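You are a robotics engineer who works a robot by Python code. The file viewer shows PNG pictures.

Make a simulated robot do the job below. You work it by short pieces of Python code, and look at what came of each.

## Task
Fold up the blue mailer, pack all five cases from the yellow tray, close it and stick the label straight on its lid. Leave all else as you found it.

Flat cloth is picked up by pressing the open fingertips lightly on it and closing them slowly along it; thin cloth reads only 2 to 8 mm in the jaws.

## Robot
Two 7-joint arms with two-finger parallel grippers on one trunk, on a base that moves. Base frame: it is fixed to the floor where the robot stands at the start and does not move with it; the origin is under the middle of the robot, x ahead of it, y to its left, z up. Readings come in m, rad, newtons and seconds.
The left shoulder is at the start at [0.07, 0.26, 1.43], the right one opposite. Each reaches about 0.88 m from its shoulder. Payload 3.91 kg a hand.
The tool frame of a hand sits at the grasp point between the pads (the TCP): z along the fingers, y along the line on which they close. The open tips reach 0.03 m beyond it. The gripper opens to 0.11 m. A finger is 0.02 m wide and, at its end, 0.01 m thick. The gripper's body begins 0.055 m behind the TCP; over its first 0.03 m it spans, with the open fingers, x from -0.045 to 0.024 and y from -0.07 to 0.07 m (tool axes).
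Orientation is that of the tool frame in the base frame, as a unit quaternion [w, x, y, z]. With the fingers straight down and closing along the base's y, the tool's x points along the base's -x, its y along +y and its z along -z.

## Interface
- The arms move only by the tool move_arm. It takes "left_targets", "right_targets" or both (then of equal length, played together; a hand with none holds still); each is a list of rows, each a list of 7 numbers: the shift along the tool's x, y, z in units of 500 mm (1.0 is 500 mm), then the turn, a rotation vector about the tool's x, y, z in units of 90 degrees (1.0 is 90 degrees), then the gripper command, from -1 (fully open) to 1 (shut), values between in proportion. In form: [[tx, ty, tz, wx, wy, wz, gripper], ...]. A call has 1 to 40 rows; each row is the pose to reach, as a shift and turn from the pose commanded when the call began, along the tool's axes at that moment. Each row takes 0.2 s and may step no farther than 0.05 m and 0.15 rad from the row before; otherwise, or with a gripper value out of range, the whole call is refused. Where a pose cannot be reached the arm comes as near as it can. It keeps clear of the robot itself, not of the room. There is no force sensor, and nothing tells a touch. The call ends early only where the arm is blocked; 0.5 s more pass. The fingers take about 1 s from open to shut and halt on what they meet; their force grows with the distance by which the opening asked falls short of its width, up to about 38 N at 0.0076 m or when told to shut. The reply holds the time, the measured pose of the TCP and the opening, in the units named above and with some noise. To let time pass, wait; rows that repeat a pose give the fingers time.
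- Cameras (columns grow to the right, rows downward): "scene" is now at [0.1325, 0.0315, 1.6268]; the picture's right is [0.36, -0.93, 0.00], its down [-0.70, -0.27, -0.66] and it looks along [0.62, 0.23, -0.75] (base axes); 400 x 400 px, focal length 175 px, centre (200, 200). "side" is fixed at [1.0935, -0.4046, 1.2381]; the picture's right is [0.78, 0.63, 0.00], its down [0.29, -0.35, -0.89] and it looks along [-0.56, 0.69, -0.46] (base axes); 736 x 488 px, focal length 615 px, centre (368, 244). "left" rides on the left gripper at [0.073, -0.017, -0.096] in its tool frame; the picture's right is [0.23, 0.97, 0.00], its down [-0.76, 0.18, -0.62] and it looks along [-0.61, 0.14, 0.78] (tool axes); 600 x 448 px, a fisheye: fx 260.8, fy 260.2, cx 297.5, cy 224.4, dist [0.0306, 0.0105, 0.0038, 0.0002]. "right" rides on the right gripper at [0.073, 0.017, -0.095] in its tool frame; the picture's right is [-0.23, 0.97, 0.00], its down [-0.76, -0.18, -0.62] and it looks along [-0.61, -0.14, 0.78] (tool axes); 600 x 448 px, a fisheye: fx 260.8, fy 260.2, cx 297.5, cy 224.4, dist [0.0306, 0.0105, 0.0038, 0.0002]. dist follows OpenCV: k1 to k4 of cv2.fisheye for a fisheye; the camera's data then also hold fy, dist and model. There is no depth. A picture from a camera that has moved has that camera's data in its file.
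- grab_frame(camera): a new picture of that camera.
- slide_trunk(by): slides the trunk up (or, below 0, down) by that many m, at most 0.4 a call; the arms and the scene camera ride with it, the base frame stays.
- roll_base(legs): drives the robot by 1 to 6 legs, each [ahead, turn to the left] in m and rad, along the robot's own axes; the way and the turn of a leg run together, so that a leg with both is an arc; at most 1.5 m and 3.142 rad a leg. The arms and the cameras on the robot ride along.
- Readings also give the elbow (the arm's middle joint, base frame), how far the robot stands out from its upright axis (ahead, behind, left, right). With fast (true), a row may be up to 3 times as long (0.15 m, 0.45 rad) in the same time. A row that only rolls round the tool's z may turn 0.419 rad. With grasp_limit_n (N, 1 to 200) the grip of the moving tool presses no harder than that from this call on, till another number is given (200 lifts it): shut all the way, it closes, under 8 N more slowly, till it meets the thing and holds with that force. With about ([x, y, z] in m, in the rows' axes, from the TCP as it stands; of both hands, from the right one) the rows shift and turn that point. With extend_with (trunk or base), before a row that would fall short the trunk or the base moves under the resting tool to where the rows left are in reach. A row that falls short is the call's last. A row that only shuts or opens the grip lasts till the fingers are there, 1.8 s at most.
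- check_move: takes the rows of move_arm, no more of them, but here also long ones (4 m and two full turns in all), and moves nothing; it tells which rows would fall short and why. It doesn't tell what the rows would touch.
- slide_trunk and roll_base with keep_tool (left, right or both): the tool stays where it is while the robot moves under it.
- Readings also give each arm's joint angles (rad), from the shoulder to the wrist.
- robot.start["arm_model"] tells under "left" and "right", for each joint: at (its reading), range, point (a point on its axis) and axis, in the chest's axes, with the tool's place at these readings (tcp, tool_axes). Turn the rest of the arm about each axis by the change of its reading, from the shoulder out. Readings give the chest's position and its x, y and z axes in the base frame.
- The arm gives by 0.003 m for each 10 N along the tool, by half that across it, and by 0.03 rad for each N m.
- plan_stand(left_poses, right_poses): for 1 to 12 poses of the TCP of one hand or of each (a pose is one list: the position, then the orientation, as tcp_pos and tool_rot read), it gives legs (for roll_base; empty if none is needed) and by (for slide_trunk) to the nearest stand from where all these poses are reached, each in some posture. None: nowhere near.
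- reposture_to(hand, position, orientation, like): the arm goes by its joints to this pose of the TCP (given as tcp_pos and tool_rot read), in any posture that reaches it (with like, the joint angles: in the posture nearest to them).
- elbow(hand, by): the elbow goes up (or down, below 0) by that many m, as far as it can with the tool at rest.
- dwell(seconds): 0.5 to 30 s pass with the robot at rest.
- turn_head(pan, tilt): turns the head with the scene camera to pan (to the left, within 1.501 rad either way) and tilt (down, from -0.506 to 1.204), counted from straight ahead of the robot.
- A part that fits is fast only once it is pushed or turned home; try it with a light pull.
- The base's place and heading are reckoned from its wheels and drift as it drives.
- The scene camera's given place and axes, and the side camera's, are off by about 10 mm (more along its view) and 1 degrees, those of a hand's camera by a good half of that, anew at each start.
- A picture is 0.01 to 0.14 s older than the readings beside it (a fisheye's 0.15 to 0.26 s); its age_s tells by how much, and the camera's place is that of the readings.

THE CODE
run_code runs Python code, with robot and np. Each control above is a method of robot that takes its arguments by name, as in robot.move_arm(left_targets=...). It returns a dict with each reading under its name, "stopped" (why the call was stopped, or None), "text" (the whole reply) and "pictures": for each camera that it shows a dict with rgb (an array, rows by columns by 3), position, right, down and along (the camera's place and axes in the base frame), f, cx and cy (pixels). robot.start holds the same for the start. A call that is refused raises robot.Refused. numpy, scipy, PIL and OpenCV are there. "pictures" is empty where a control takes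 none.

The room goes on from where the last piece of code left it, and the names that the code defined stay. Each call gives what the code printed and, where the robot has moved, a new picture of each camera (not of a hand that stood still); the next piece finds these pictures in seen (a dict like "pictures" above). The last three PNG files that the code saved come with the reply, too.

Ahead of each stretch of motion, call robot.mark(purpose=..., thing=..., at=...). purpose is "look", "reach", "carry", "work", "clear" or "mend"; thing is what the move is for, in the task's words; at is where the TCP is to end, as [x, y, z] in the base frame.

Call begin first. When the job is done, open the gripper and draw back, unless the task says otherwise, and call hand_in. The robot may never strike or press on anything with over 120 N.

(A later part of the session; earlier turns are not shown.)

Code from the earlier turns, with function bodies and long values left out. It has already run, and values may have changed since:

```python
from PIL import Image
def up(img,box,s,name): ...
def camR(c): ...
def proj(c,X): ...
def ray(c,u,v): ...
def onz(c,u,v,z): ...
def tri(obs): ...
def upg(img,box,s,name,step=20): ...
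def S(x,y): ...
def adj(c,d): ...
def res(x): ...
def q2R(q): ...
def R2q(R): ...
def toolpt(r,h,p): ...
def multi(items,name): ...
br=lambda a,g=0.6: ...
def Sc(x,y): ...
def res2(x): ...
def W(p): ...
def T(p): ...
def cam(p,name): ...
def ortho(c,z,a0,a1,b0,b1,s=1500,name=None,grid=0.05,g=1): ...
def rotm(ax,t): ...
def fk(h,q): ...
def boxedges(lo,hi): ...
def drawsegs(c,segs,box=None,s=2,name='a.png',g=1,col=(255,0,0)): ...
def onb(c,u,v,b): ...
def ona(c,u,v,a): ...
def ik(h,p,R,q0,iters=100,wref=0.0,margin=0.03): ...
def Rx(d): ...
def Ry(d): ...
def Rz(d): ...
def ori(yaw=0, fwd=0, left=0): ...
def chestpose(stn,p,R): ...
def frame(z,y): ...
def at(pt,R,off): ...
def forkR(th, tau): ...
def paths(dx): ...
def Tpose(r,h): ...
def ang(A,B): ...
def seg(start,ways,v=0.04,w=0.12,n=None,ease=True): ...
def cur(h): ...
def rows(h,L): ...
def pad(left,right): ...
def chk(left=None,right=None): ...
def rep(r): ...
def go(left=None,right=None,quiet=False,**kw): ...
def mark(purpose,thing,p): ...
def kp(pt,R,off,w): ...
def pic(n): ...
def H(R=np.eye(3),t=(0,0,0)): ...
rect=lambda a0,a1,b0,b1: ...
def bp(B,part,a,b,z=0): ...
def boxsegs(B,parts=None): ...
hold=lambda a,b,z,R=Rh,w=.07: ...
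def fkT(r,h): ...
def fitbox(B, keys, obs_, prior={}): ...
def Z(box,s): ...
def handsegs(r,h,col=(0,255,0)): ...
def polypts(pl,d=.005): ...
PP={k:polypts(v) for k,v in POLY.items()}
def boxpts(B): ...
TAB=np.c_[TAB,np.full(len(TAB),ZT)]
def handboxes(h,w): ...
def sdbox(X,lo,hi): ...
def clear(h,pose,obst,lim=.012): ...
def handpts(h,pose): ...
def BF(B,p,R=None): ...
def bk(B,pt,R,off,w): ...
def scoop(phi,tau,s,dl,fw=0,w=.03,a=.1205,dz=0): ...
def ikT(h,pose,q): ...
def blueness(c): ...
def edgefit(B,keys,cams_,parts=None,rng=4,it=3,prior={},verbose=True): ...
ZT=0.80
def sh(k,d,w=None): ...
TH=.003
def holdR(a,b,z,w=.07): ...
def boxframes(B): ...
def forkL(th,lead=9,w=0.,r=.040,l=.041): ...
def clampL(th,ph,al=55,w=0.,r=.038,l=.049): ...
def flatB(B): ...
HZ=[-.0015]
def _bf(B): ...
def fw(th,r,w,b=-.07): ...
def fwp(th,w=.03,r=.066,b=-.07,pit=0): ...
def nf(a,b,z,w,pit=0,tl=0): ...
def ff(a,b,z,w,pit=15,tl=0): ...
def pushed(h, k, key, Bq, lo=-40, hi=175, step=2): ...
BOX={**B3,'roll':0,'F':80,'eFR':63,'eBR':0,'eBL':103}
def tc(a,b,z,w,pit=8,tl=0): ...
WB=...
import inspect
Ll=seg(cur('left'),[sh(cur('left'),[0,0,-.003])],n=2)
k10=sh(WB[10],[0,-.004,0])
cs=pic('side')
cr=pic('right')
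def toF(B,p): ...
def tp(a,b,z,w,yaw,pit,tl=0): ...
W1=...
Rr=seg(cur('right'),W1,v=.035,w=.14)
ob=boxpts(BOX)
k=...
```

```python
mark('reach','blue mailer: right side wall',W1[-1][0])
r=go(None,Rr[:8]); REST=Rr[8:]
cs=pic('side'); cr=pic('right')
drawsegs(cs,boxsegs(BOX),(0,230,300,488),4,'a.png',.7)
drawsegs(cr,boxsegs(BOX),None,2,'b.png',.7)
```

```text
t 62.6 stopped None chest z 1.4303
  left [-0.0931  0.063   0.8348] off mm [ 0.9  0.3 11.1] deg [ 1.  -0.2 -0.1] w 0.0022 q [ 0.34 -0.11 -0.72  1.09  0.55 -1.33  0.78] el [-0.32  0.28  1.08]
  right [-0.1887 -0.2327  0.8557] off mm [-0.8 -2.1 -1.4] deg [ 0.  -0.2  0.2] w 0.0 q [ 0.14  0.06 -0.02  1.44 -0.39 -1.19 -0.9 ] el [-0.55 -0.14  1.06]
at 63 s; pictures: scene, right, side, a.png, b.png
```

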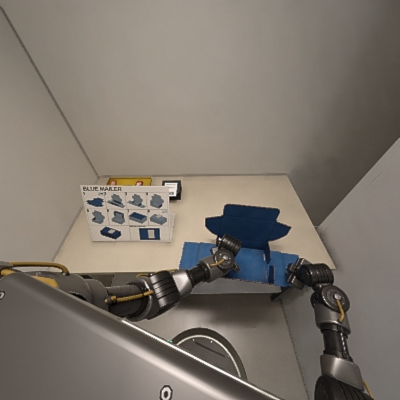

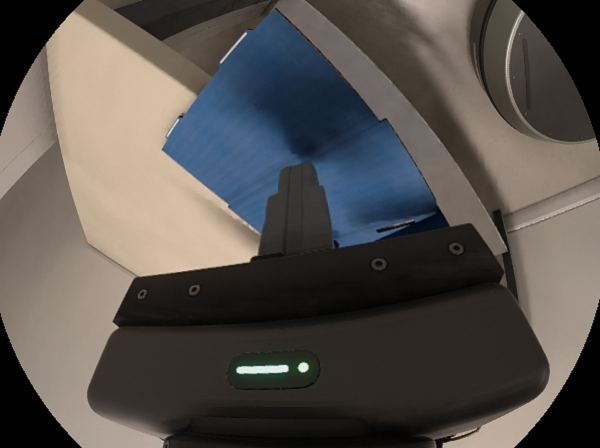

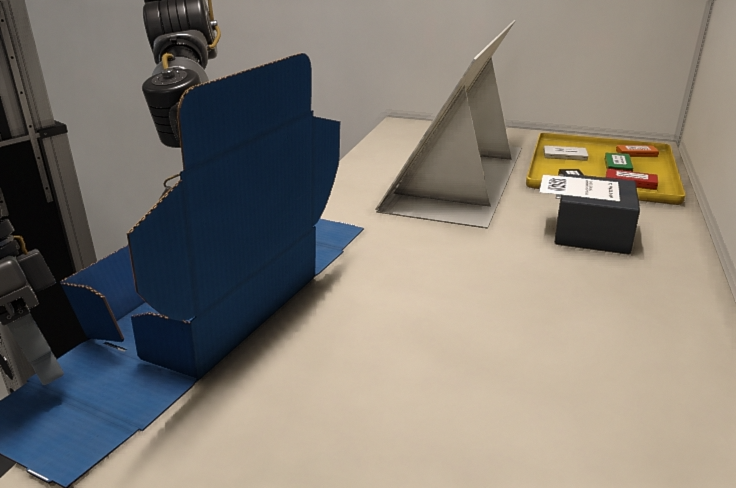

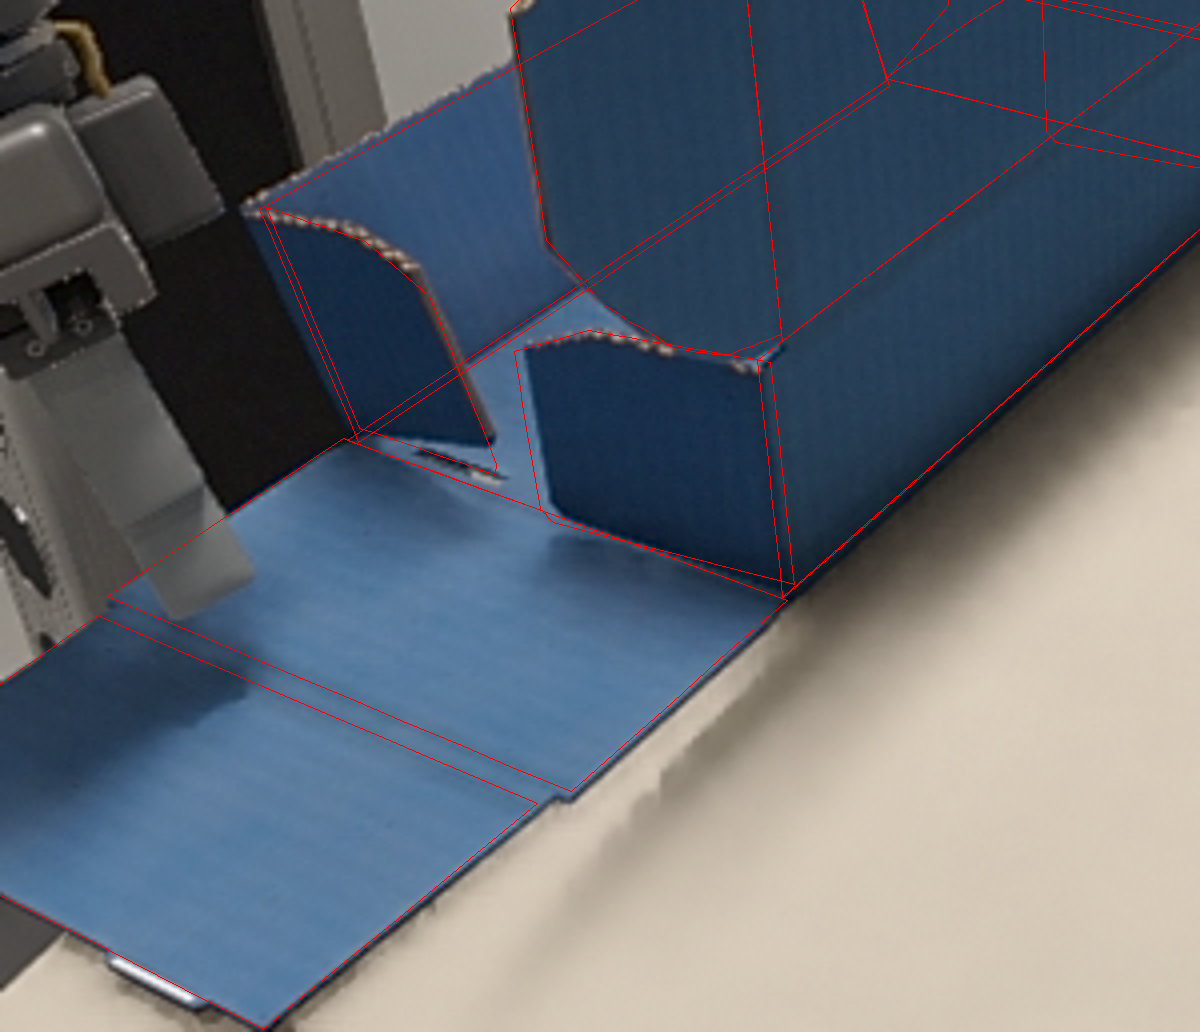

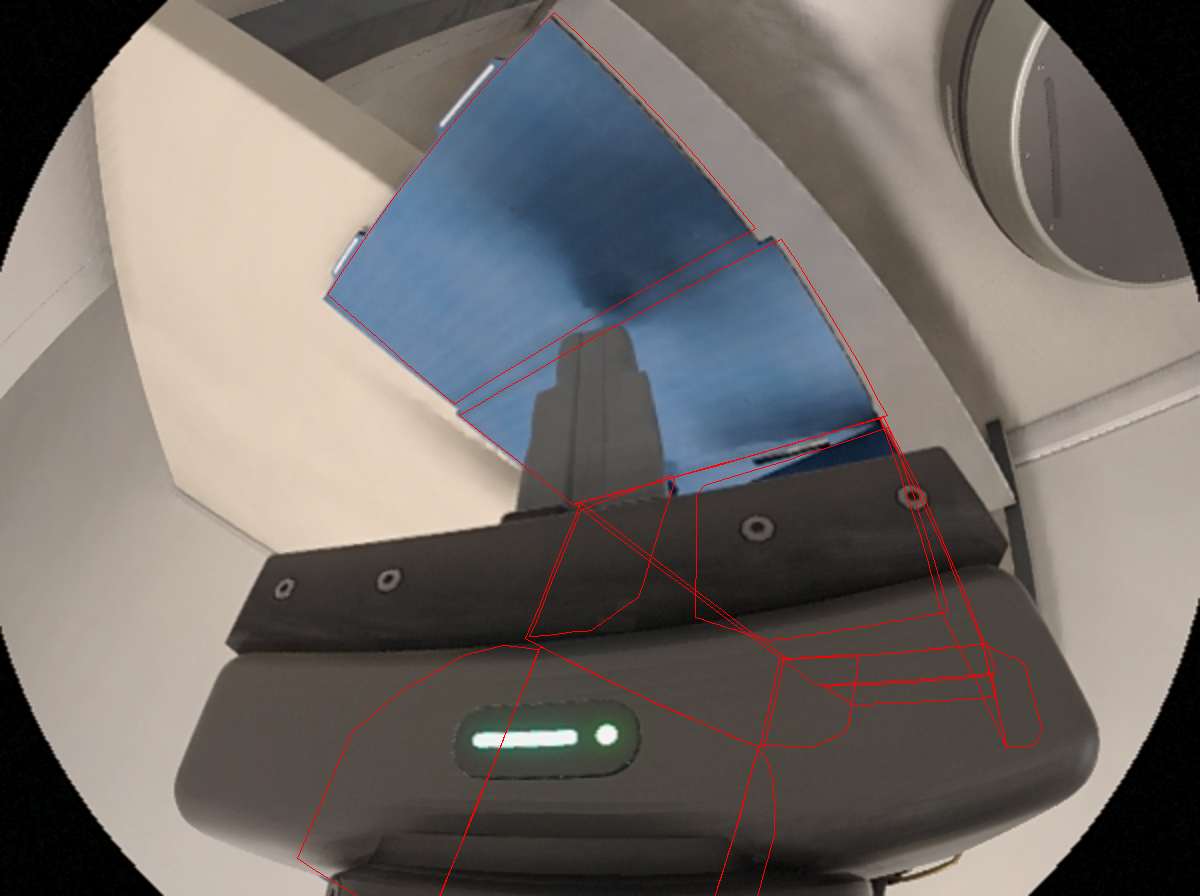

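```python
z=lambda x,y:(x/4-.5,230+y/4-.5)
BOX=fitbox(BOX,['F','eFR','eBR'],[(cs,'F',-.0775,-.1235,*z(250,206)),(cs,'eFR',-.005,-.0775,*z(495,440)),(cs,'eFR',-.06,-.0775,*z(422,265)),(cs,'eBR',.06,-.0775,*z(529,346)),(cs,'eBR',.005,-.0775,*z(555,508))])
def ring(s,d=.118,o=.014): 
    s=np.radians(s); return -.1255-d*np.cos(s)-o*np.sin(s), -.002+d*np.sin(s)-o*np.cos(s)
W2=[]
for s,pit,a in((15,60,-.043),(35,60,-.043),(55,58,-.04),(72,52,-.035),(88,42,-.025)):
    b,zz=ring(s); dz=(a+.078)/np.tan(np.radians(pit))*np.cos(np.radians(s))**.5
    W2.append(tp(a,b,zz-dz,0,0,pit)); print(s,round(b,3),round(zz-dz,3))
def flap(h,k,Bq,side='R',ratio=.3):
    # angle to which the hand drives the side flap
    hit=0
    for s in np.arange(0,200,2):
        bb={**Bq,'s'+side:min(s,90),'i'+side:max(s-90,0)};f=boxframes(bb)
        X=np.concatenate([(PP[q+side]@f[q+side].T)[:,:3] for q in 'si'])
        ds={n:sdbox((X-k[0])@k[1],*b).min() for n,b in handboxes(h,k[2]).items()}
        if min(ds.values())<.0012: hit=(int(s),min(ds,key=ds.get))
    return hit
R2=seg(W1[-1],W2,v=.025,w=.12)
ob={k:v for k,v in boxpts(BOX).items() if k not in('sR','iR')}
for k in R2: print(np.round(toF(BOX,k[0]+k[1][:,2]*.03),3),flap('right',k,BOX),clear('right',k,{**ob,'tab':TAB},.01))
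chk(None,REST+R2)
```

```text
{'F': 72.9331, 'eFR': 82.8219, 'eBR': 83.4424} res [-1.3  0.6  1.4  0.6 -0.7  0.4 -0.9 -1.  -0.7 -0.9]
15 -0.243 -0.005
35 -0.23 0.036
55 -0.205 0.069
72 -0.175 0.087
88 -0.144 0.104
[-0.043 -0.243 -0.031] (2, 'F+') []
[-0.043 -0.243 -0.008] (14, 'F+') []
[-0.043 -0.24   0.014] (26, 'F+') []
[-0.043 -0.231  0.034] (36, 'F+') []
[-0.042 -0.219  0.053] (48, 'F+') []
[-0.04  -0.204  0.069] (60, 'F+') []
[-0.037 -0.187  0.081] (70, 'F+') []
[-0.033 -0.169  0.091] (78, 'F+') []
[-0.028 -0.151  0.101] (86, 'F+') []
[-0.025 -0.144  0.104] (88, 'F+') []
check: every row is in reach
at 63 s; pictures: scene, side
```

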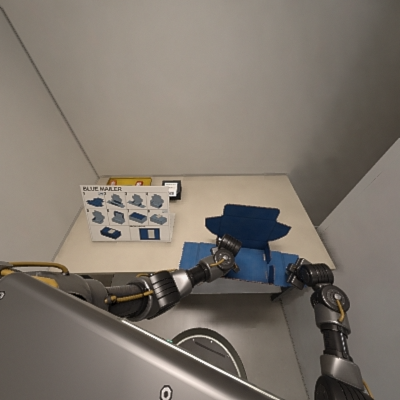

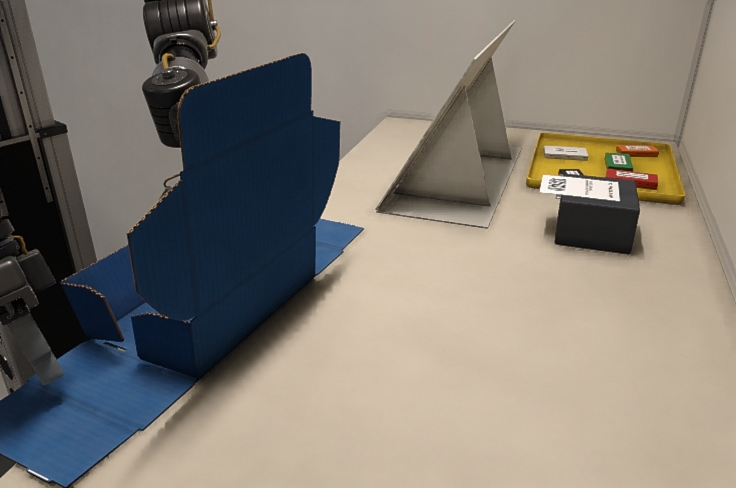

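```python
mark('reach','blue mailer: right side wall',W1[-1][0])
r=go(None,REST,quiet=True)
mark('work','blue mailer: raise the right side wall',R2[-1][0])
r=go(None,R2[:7])
cs=pic('side'); cr=pic('right')
drawsegs(cs,boxsegs({**BOX,'sR':70}),(0,200,300,488),3.5,'a.png',.7)
drawsegs(cr,boxsegs({**BOX,'sR':70}),None,2,'b.png',.7)
```

```text
t 68.1 stopped None chest z 1.4291
  left [-0.0931  0.0621  0.8332] off mm [ 0.9 -0.6  9.5] deg [ 0.9 -0.3  0.2] w 0.0022 q [ 0.34 -0.12 -0.72  1.09  0.55 -1.33  0.78] el [-0.32  0.28  1.08]
  right [-0.2108 -0.2059  0.9021] off mm [-2.2  0.4  0.8] deg [ 0.2 -0.  -0.3] w 0.0 q [-0.16 -0.08  0.13  1.7  -0.32 -0.6  -0.08] el [-0.64 -0.06  1.05]
at 68 s; pictures: scene, right, side, a.png, b.png
```

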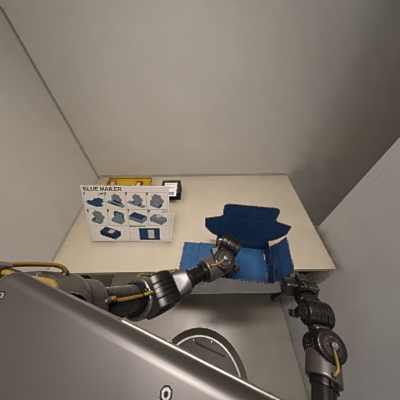

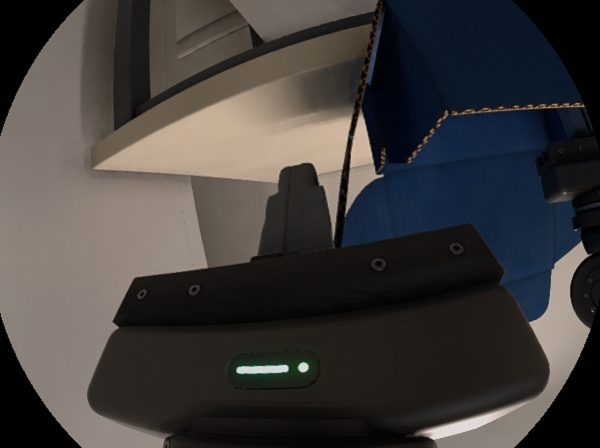

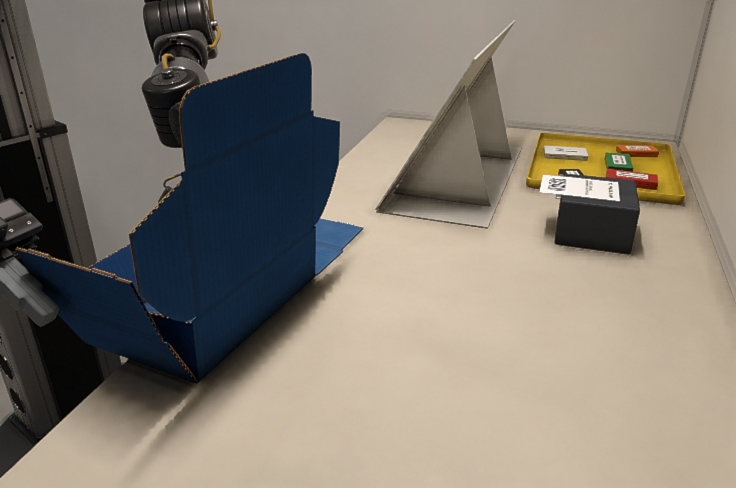

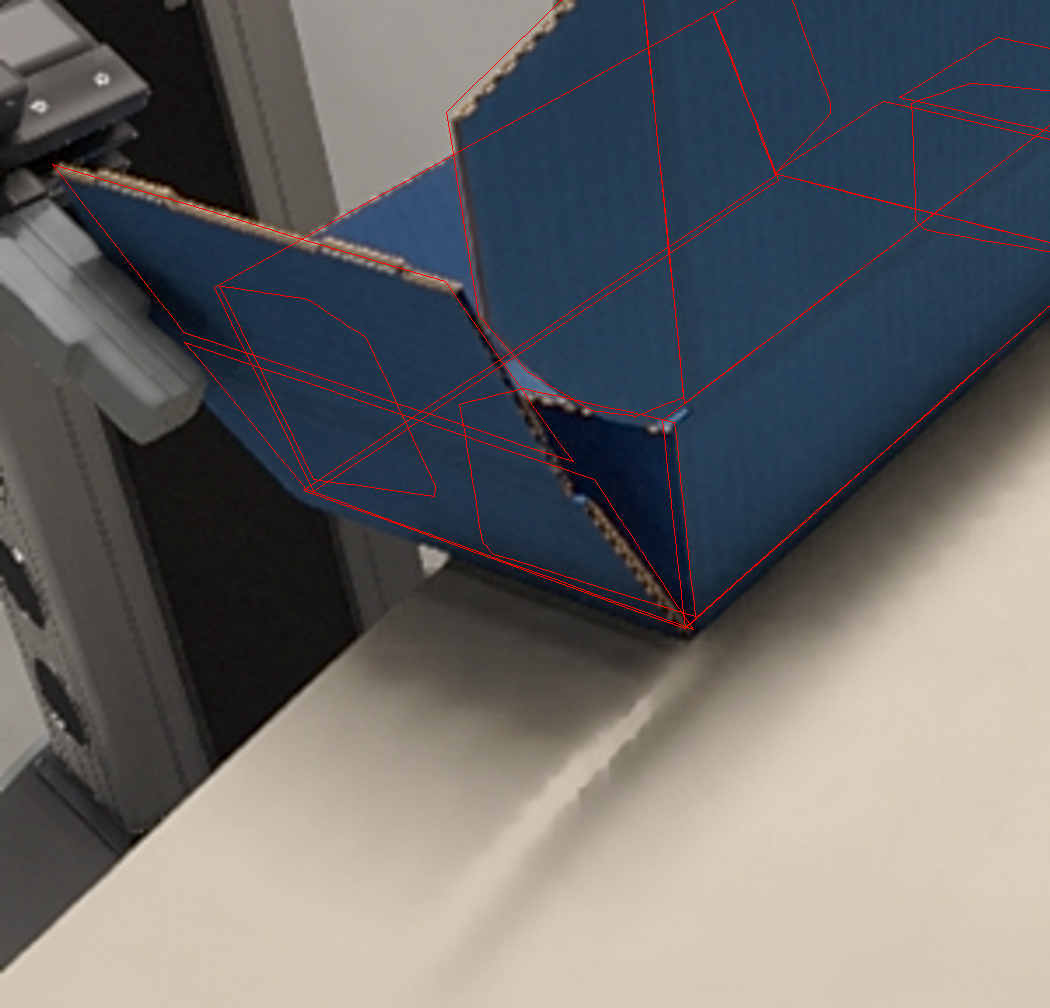

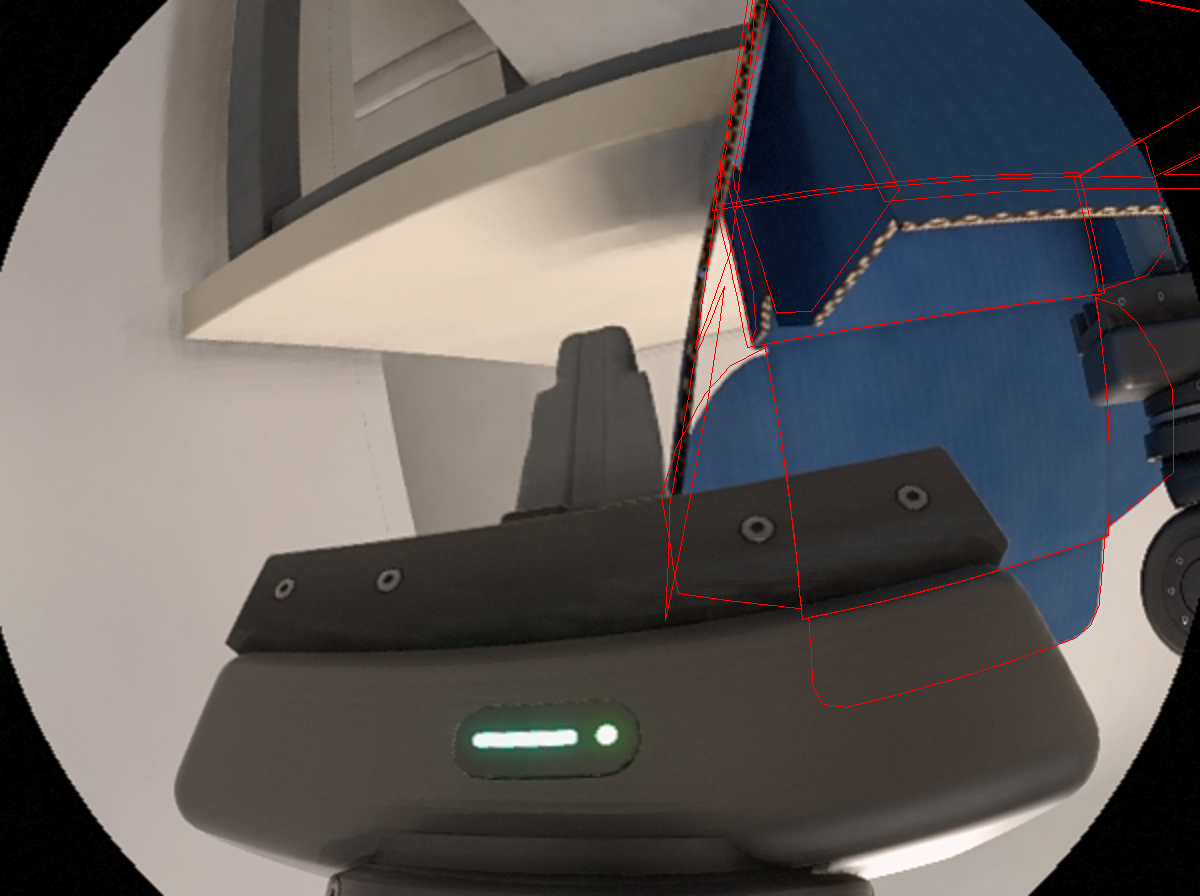

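```python
def it(a,b,z,w,pit,tl,s=1,yaw=0): return bk(BOX,[a,b,z],ori(yaw,pit,tl),[0,s*(w/2+.005),.03],w)   # inner fingertip
W3=[it(-.03,-.158,.098,.04,47,5),it(-.022,-.133,.107,.066,36,14),it(-.012,-.108,.112,.066,24,23),it(-.003,-.085,.104,.066,14,27),it(0,-.077,.080,.059,10,25)]
R3=seg(cur('right'),W3,v=.016,w=.11)
ob={k:v for k,v in boxpts(BOX).items() if k not in('sR','iR')}
LH=handpts('left',cur('left'))
for k in R3: 
    print(np.round(toF(BOX,k[0]+k[1]@[0,k[2]/2+.005,.03]),3),np.round(toF(BOX,k[0]+k[1]@[0,-k[2]/2,.03]),3),round(k[2],3),flap('right',k,BOX),clear('right',k,{**ob,'tab':TAB,'L':LH},.008))
chk(None,R3)
```

```text
[-0.035 -0.174  0.087] [-0.035 -0.193  0.086] 0.013 (74, 'F+') []
[-0.031 -0.16   0.097] [-0.031 -0.202  0.094] 0.037 (80, 'F+') []
[-0.027 -0.148  0.102] [-0.027 -0.206  0.093] 0.053 (82, 'F+') []
[-0.024 -0.137  0.106] [-0.024 -0.205  0.091] 0.064 (88, 'F+') []
[-0.02  -0.129  0.108] [-0.02  -0.198  0.089] 0.066 (96, 'f+') []
[-0.016 -0.119  0.11 ] [-0.016 -0.186  0.086] 0.066 (112, 'f+') []
[-0.012 -0.108  0.112] [-0.012 -0.173  0.084] 0.066 (126, 'f+') []
[-0.007 -0.096  0.11 ] [-0.007 -0.16   0.079] 0.066 (138, 'f+') []
[-0.003 -0.084  0.103] [-0.003 -0.147  0.071] 0.066 (154, 'f+') []
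[-0.    -0.078  0.088] [-0.    -0.138  0.059] 0.062 (174, 'f+') []
[-0.    -0.077  0.08 ] [-0.    -0.135  0.053] 0.059 (186, 'f+') ['eFR:f- 8', 'eBR:f- 5']
check: every row is in reach
at 68 s; pictures: scene, side
```

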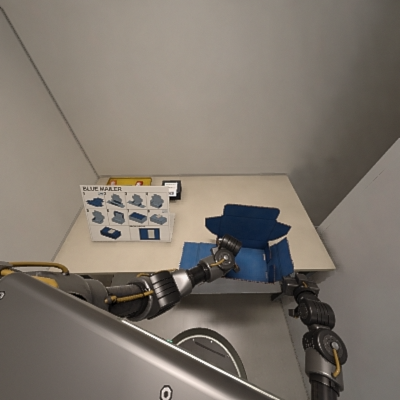

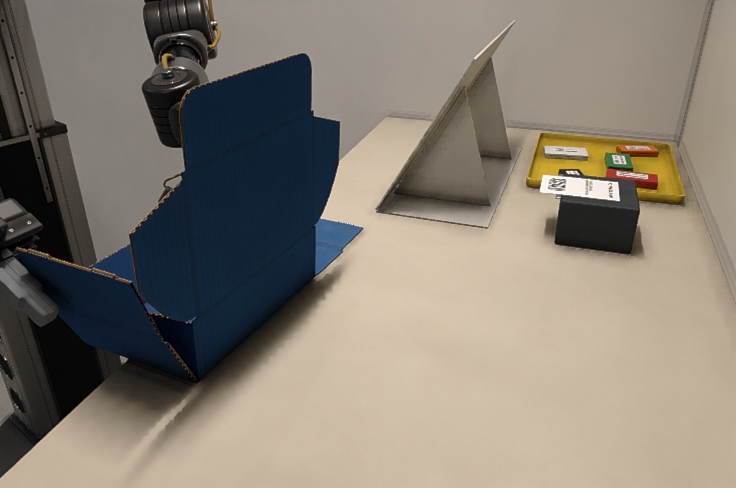

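```python
mark('work','blue mailer: roll the right side wall over the ears',R3[-1][0])
r=go(None,R3[:9])
cs=pic('side'); cr=pic('right')
Bq={**BOX,'sR':90,'iR':64,'eFR':90,'eBR':90}
drawsegs(cs,boxsegs(Bq),(0,170,300,440),3.5,'a.png',.7)
drawsegs(cr,boxsegs(Bq),None,2,'b.png',.6)
```

```text
t 72.0 stopped None chest z 1.4303
  left [-0.0931  0.0619  0.8332] off mm [ 0.9 -0.8  9.5] deg [ 0.9 -0.3  0.2] w 0.0022 q [ 0.34 -0.12 -0.71  1.08  0.55 -1.33  0.78] el [-0.32  0.28  1.09]
  right [-0.1495 -0.1605  0.9163] off mm [-0.6 -2.3  1.6] deg [ 0.1 -0.2 -0.1] w 0.0661 q [ 0.61  0.4  -0.7   1.24 -1.17 -0.45  1.59] el [-0.46 -0.3   1.15]
at 72 s; pictures: scene, right, side, a.png, b.png
```

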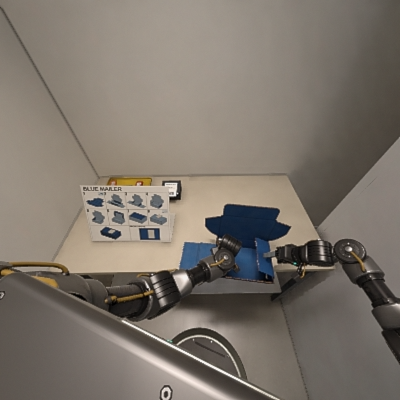

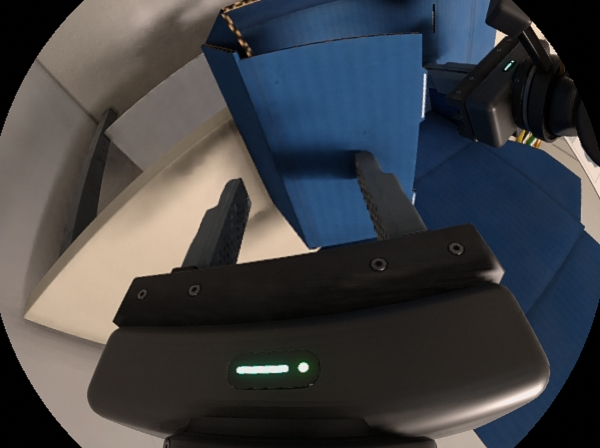

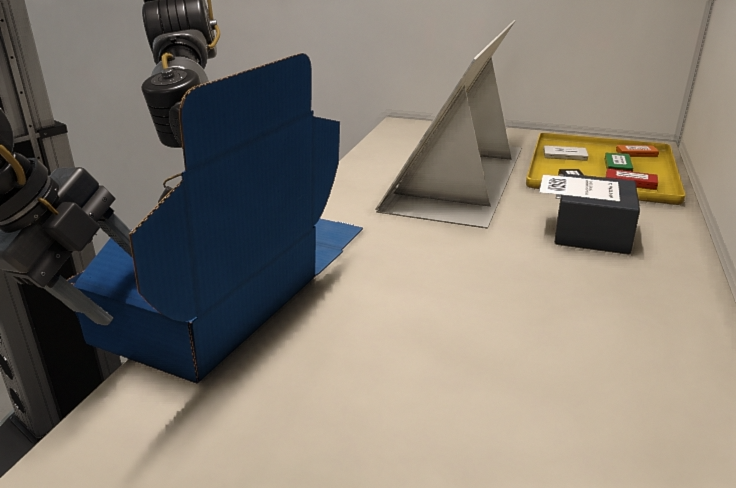

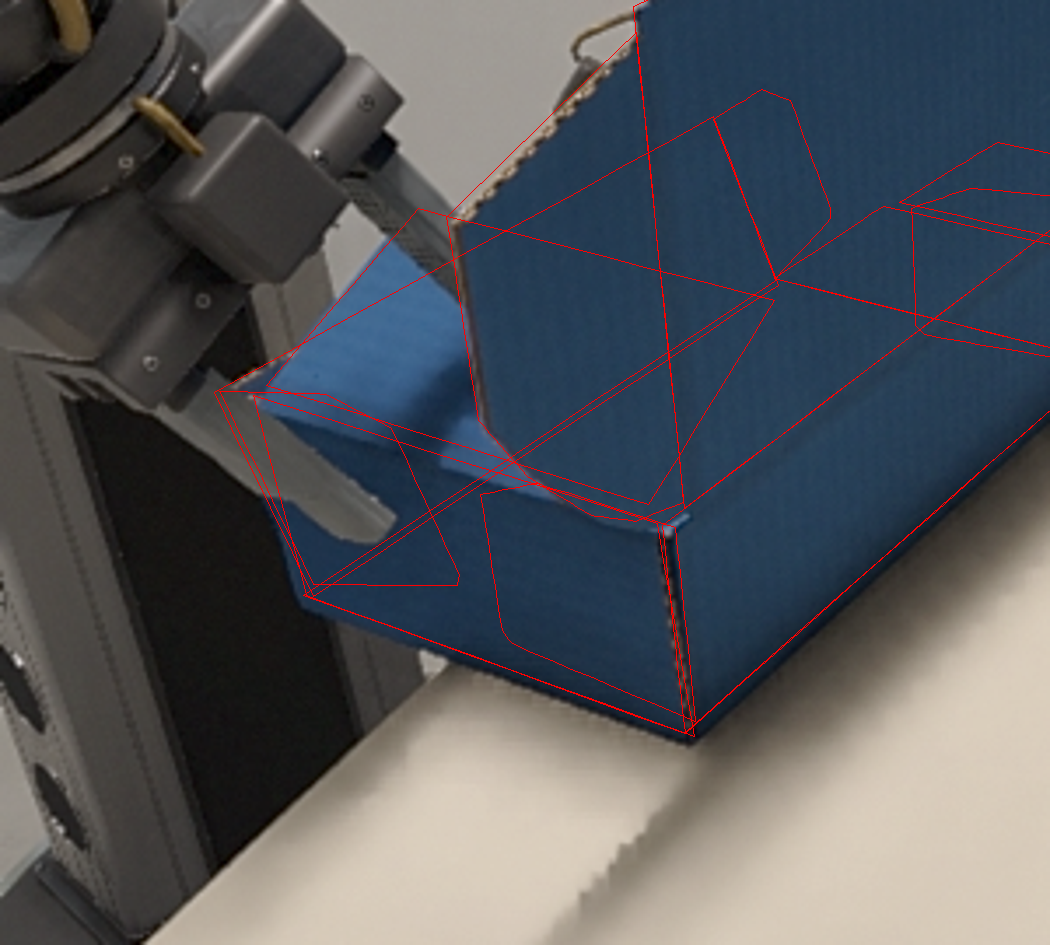

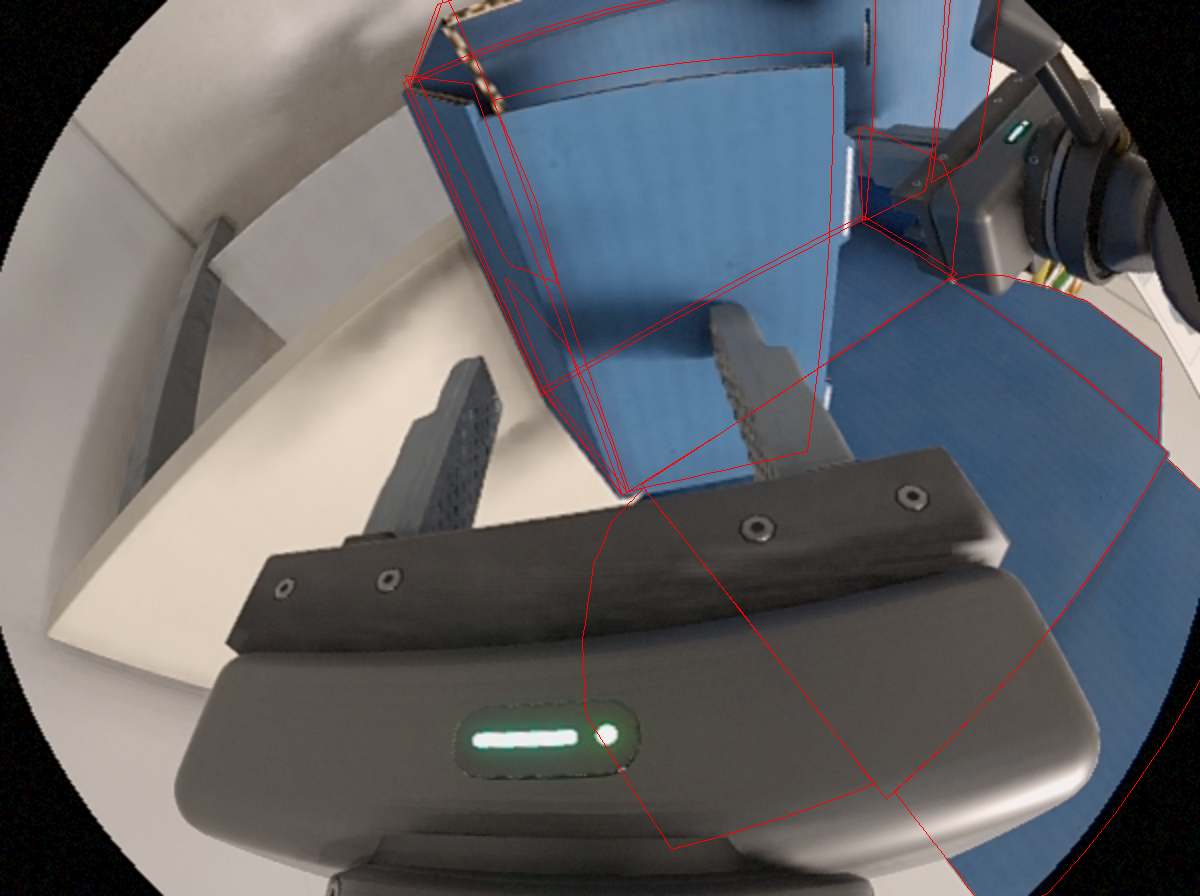

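```python
W4=[it(0,-.076,.080,.059,10,25),it(0,-.079,.056,.050,8,18)]
R4=seg(cur('right'),W4,v=.014,w=.08)
mark('work','blue mailer: roll the right side wall over the ears',R4[-1][0])
r=go(None,R4)
cs=pic('side'); cr=pic('right'); cl=pic('left')
Bq={**BOX,'sR':90,'iR':128,'eFR':90,'eBR':90,'F':85}
drawsegs(cs,boxsegs(Bq),(0,170,300,440),3.5,'a.png',.7)
Image.fromarray(br(cr['rgb'],.6)).resize((1200,896),Image.BICUBIC).save('b.png')
Image.fromarray(br(cl['rgb'],.6)).resize((1200,896),Image.BICUBIC).save('c.png')
```

```text
t 73.4 stopped None chest z 1.4311
  left [-0.0931  0.062   0.8332] off mm [ 0.8 -0.7  9.5] deg [ 0.7 -0.3  0.1] w 0.0022 q [ 0.35 -0.12 -0.7   1.06  0.54 -1.32  0.78] el [-0.32  0.28  1.09]
  right [-0.143  -0.148   0.9019] off mm [-1.5 -2.9 23.7] deg [ 3.5 -0.6  0.5] w 0.052 q [ 0.7   0.31 -0.78  1.07 -1.22 -0.52  1.57] el [-0.42 -0.28  1.16]
at 73 s; pictures: scene, right, side, a.png, b.png, c.png
```

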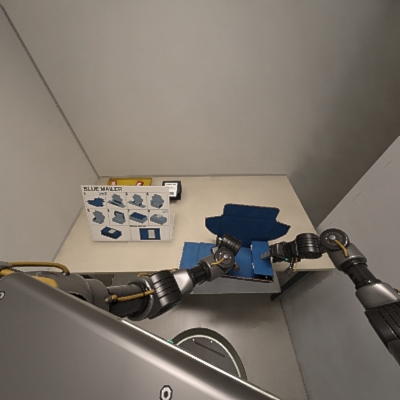

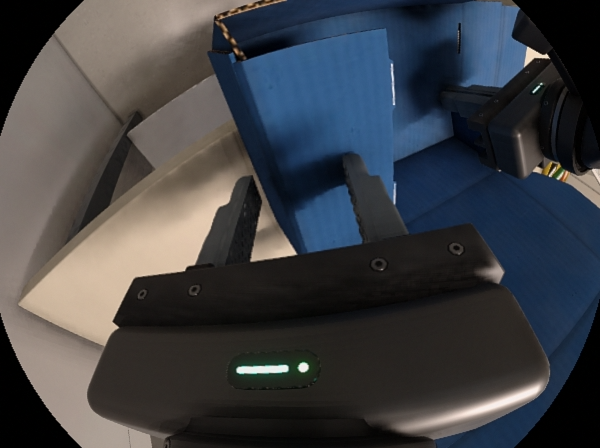

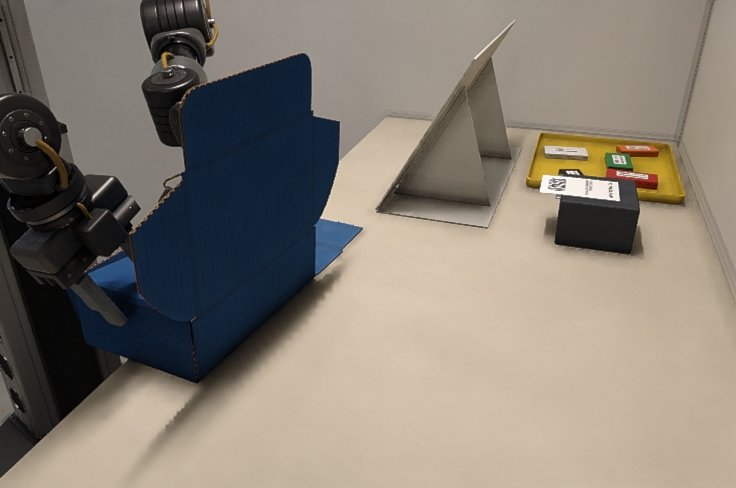

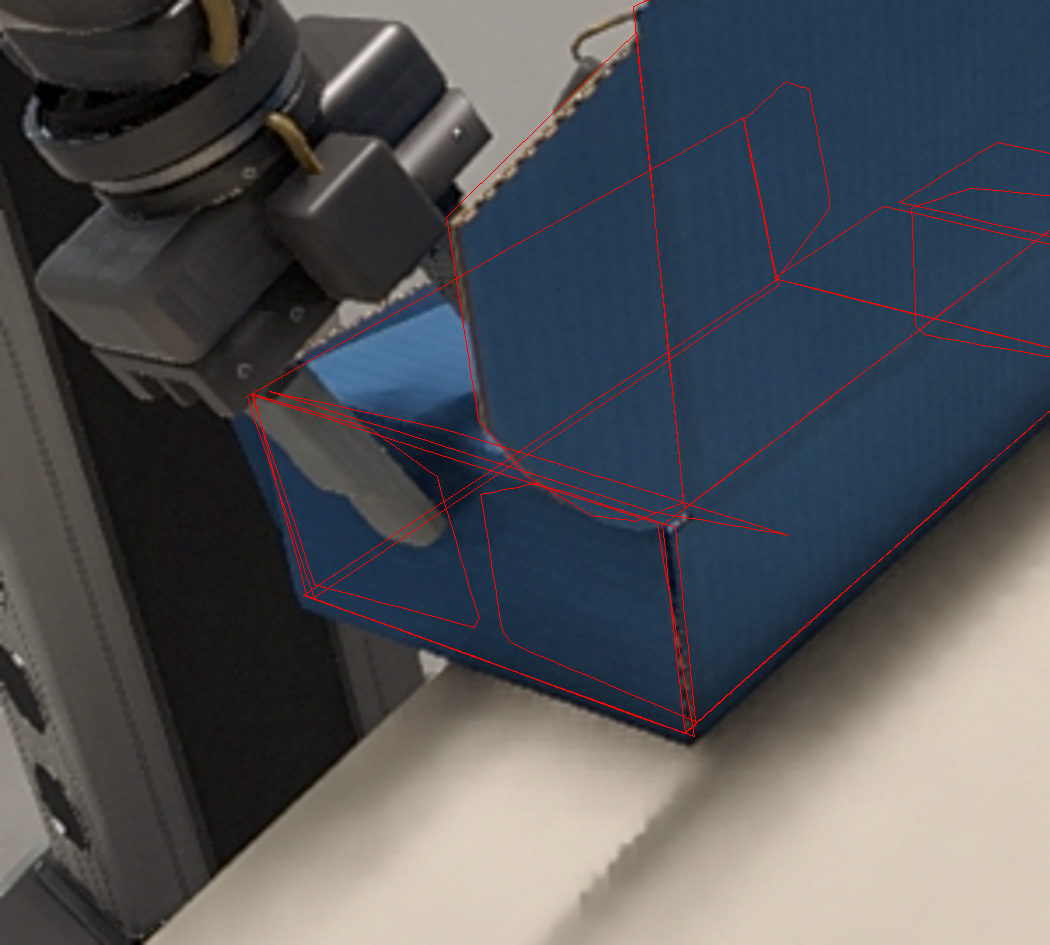

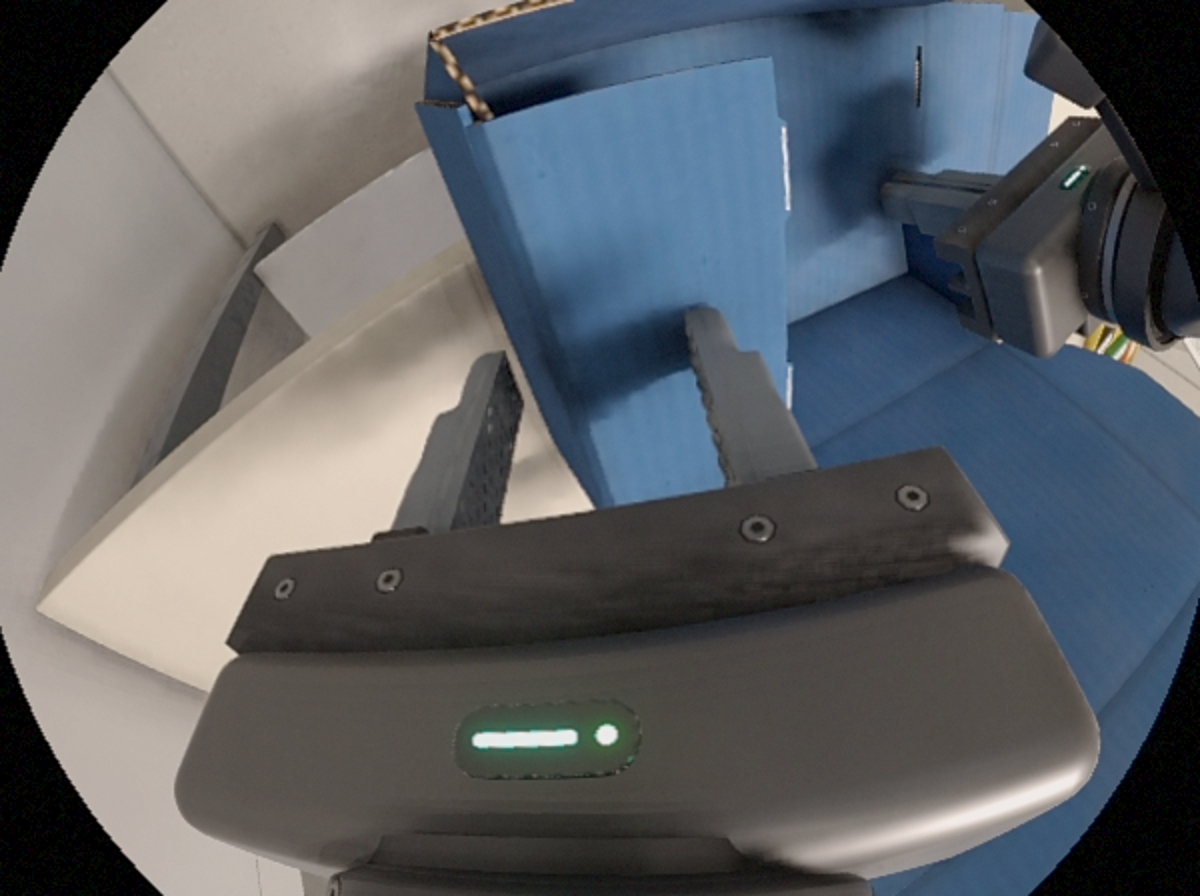

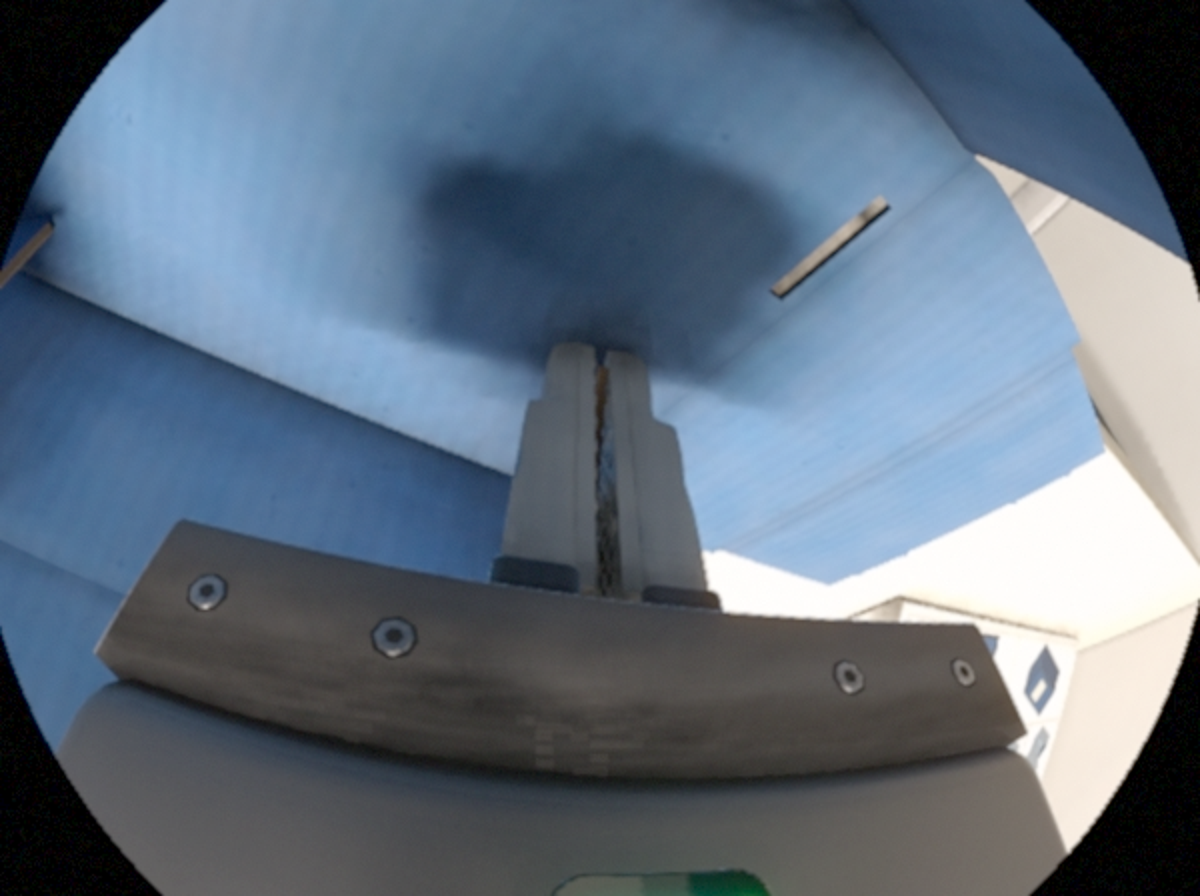

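```python
z2=lambda x,y:(x/2-.5,y/2-.5)
Bq={**BOX,'sR':90,'iR':90,'eFR':110,'eBR':120,'F':78}
Bq=fitbox(Bq,['eBR'],[(cl,'eBR',.005,-.0775,*z2(52,224))])
Bq=fitbox(Bq,['F','eFR','sR','iR'],[(cr,'F',-.0775,-.1235,*z2(430,38)),(cr,'eFR',-.0745,-.03,*z2(480,112)),(cr,'iR',-.075,-.076,*z2(772,58)),(cr,'iR',-.0785,0,*z2(478,122)),(cr,'sR',-.083,-.0785,*z2(468,106))])
p,R=Tpose(r,'right');w=r['right_gripper_width']
print(toF(BOX,p+R@[0,w/2+.005,.03]),toF(BOX,p+R@[0,-w/2,.03]))
drawsegs(cr,boxsegs(Bq),(180,0,480,260),4,'b.png',.6)
drawsegs(cl,boxsegs(Bq),(0,0,300,260),3,'c.png',.6)
sc=pic('scene'); upg(br(sc['rgb'],.7),(215,215,305,295),11,'a.png')
```

```text
{'eBR': 149.9855} res [ 2.7 -1.7]
{'F': 74.746, 'eFR': 94.6068, 'sR': 91.1801, 'iR': 91.0919} res [ -5.1 -10.2   5.4  10.1   0.3  -4.4  -0.2  -7.3  -5.9  -7.5]
[-0.0014 -0.0801  0.0824] [-0.0008 -0.1331  0.0615]
at 73 s; pictures: b.png, c.png, a.png
```

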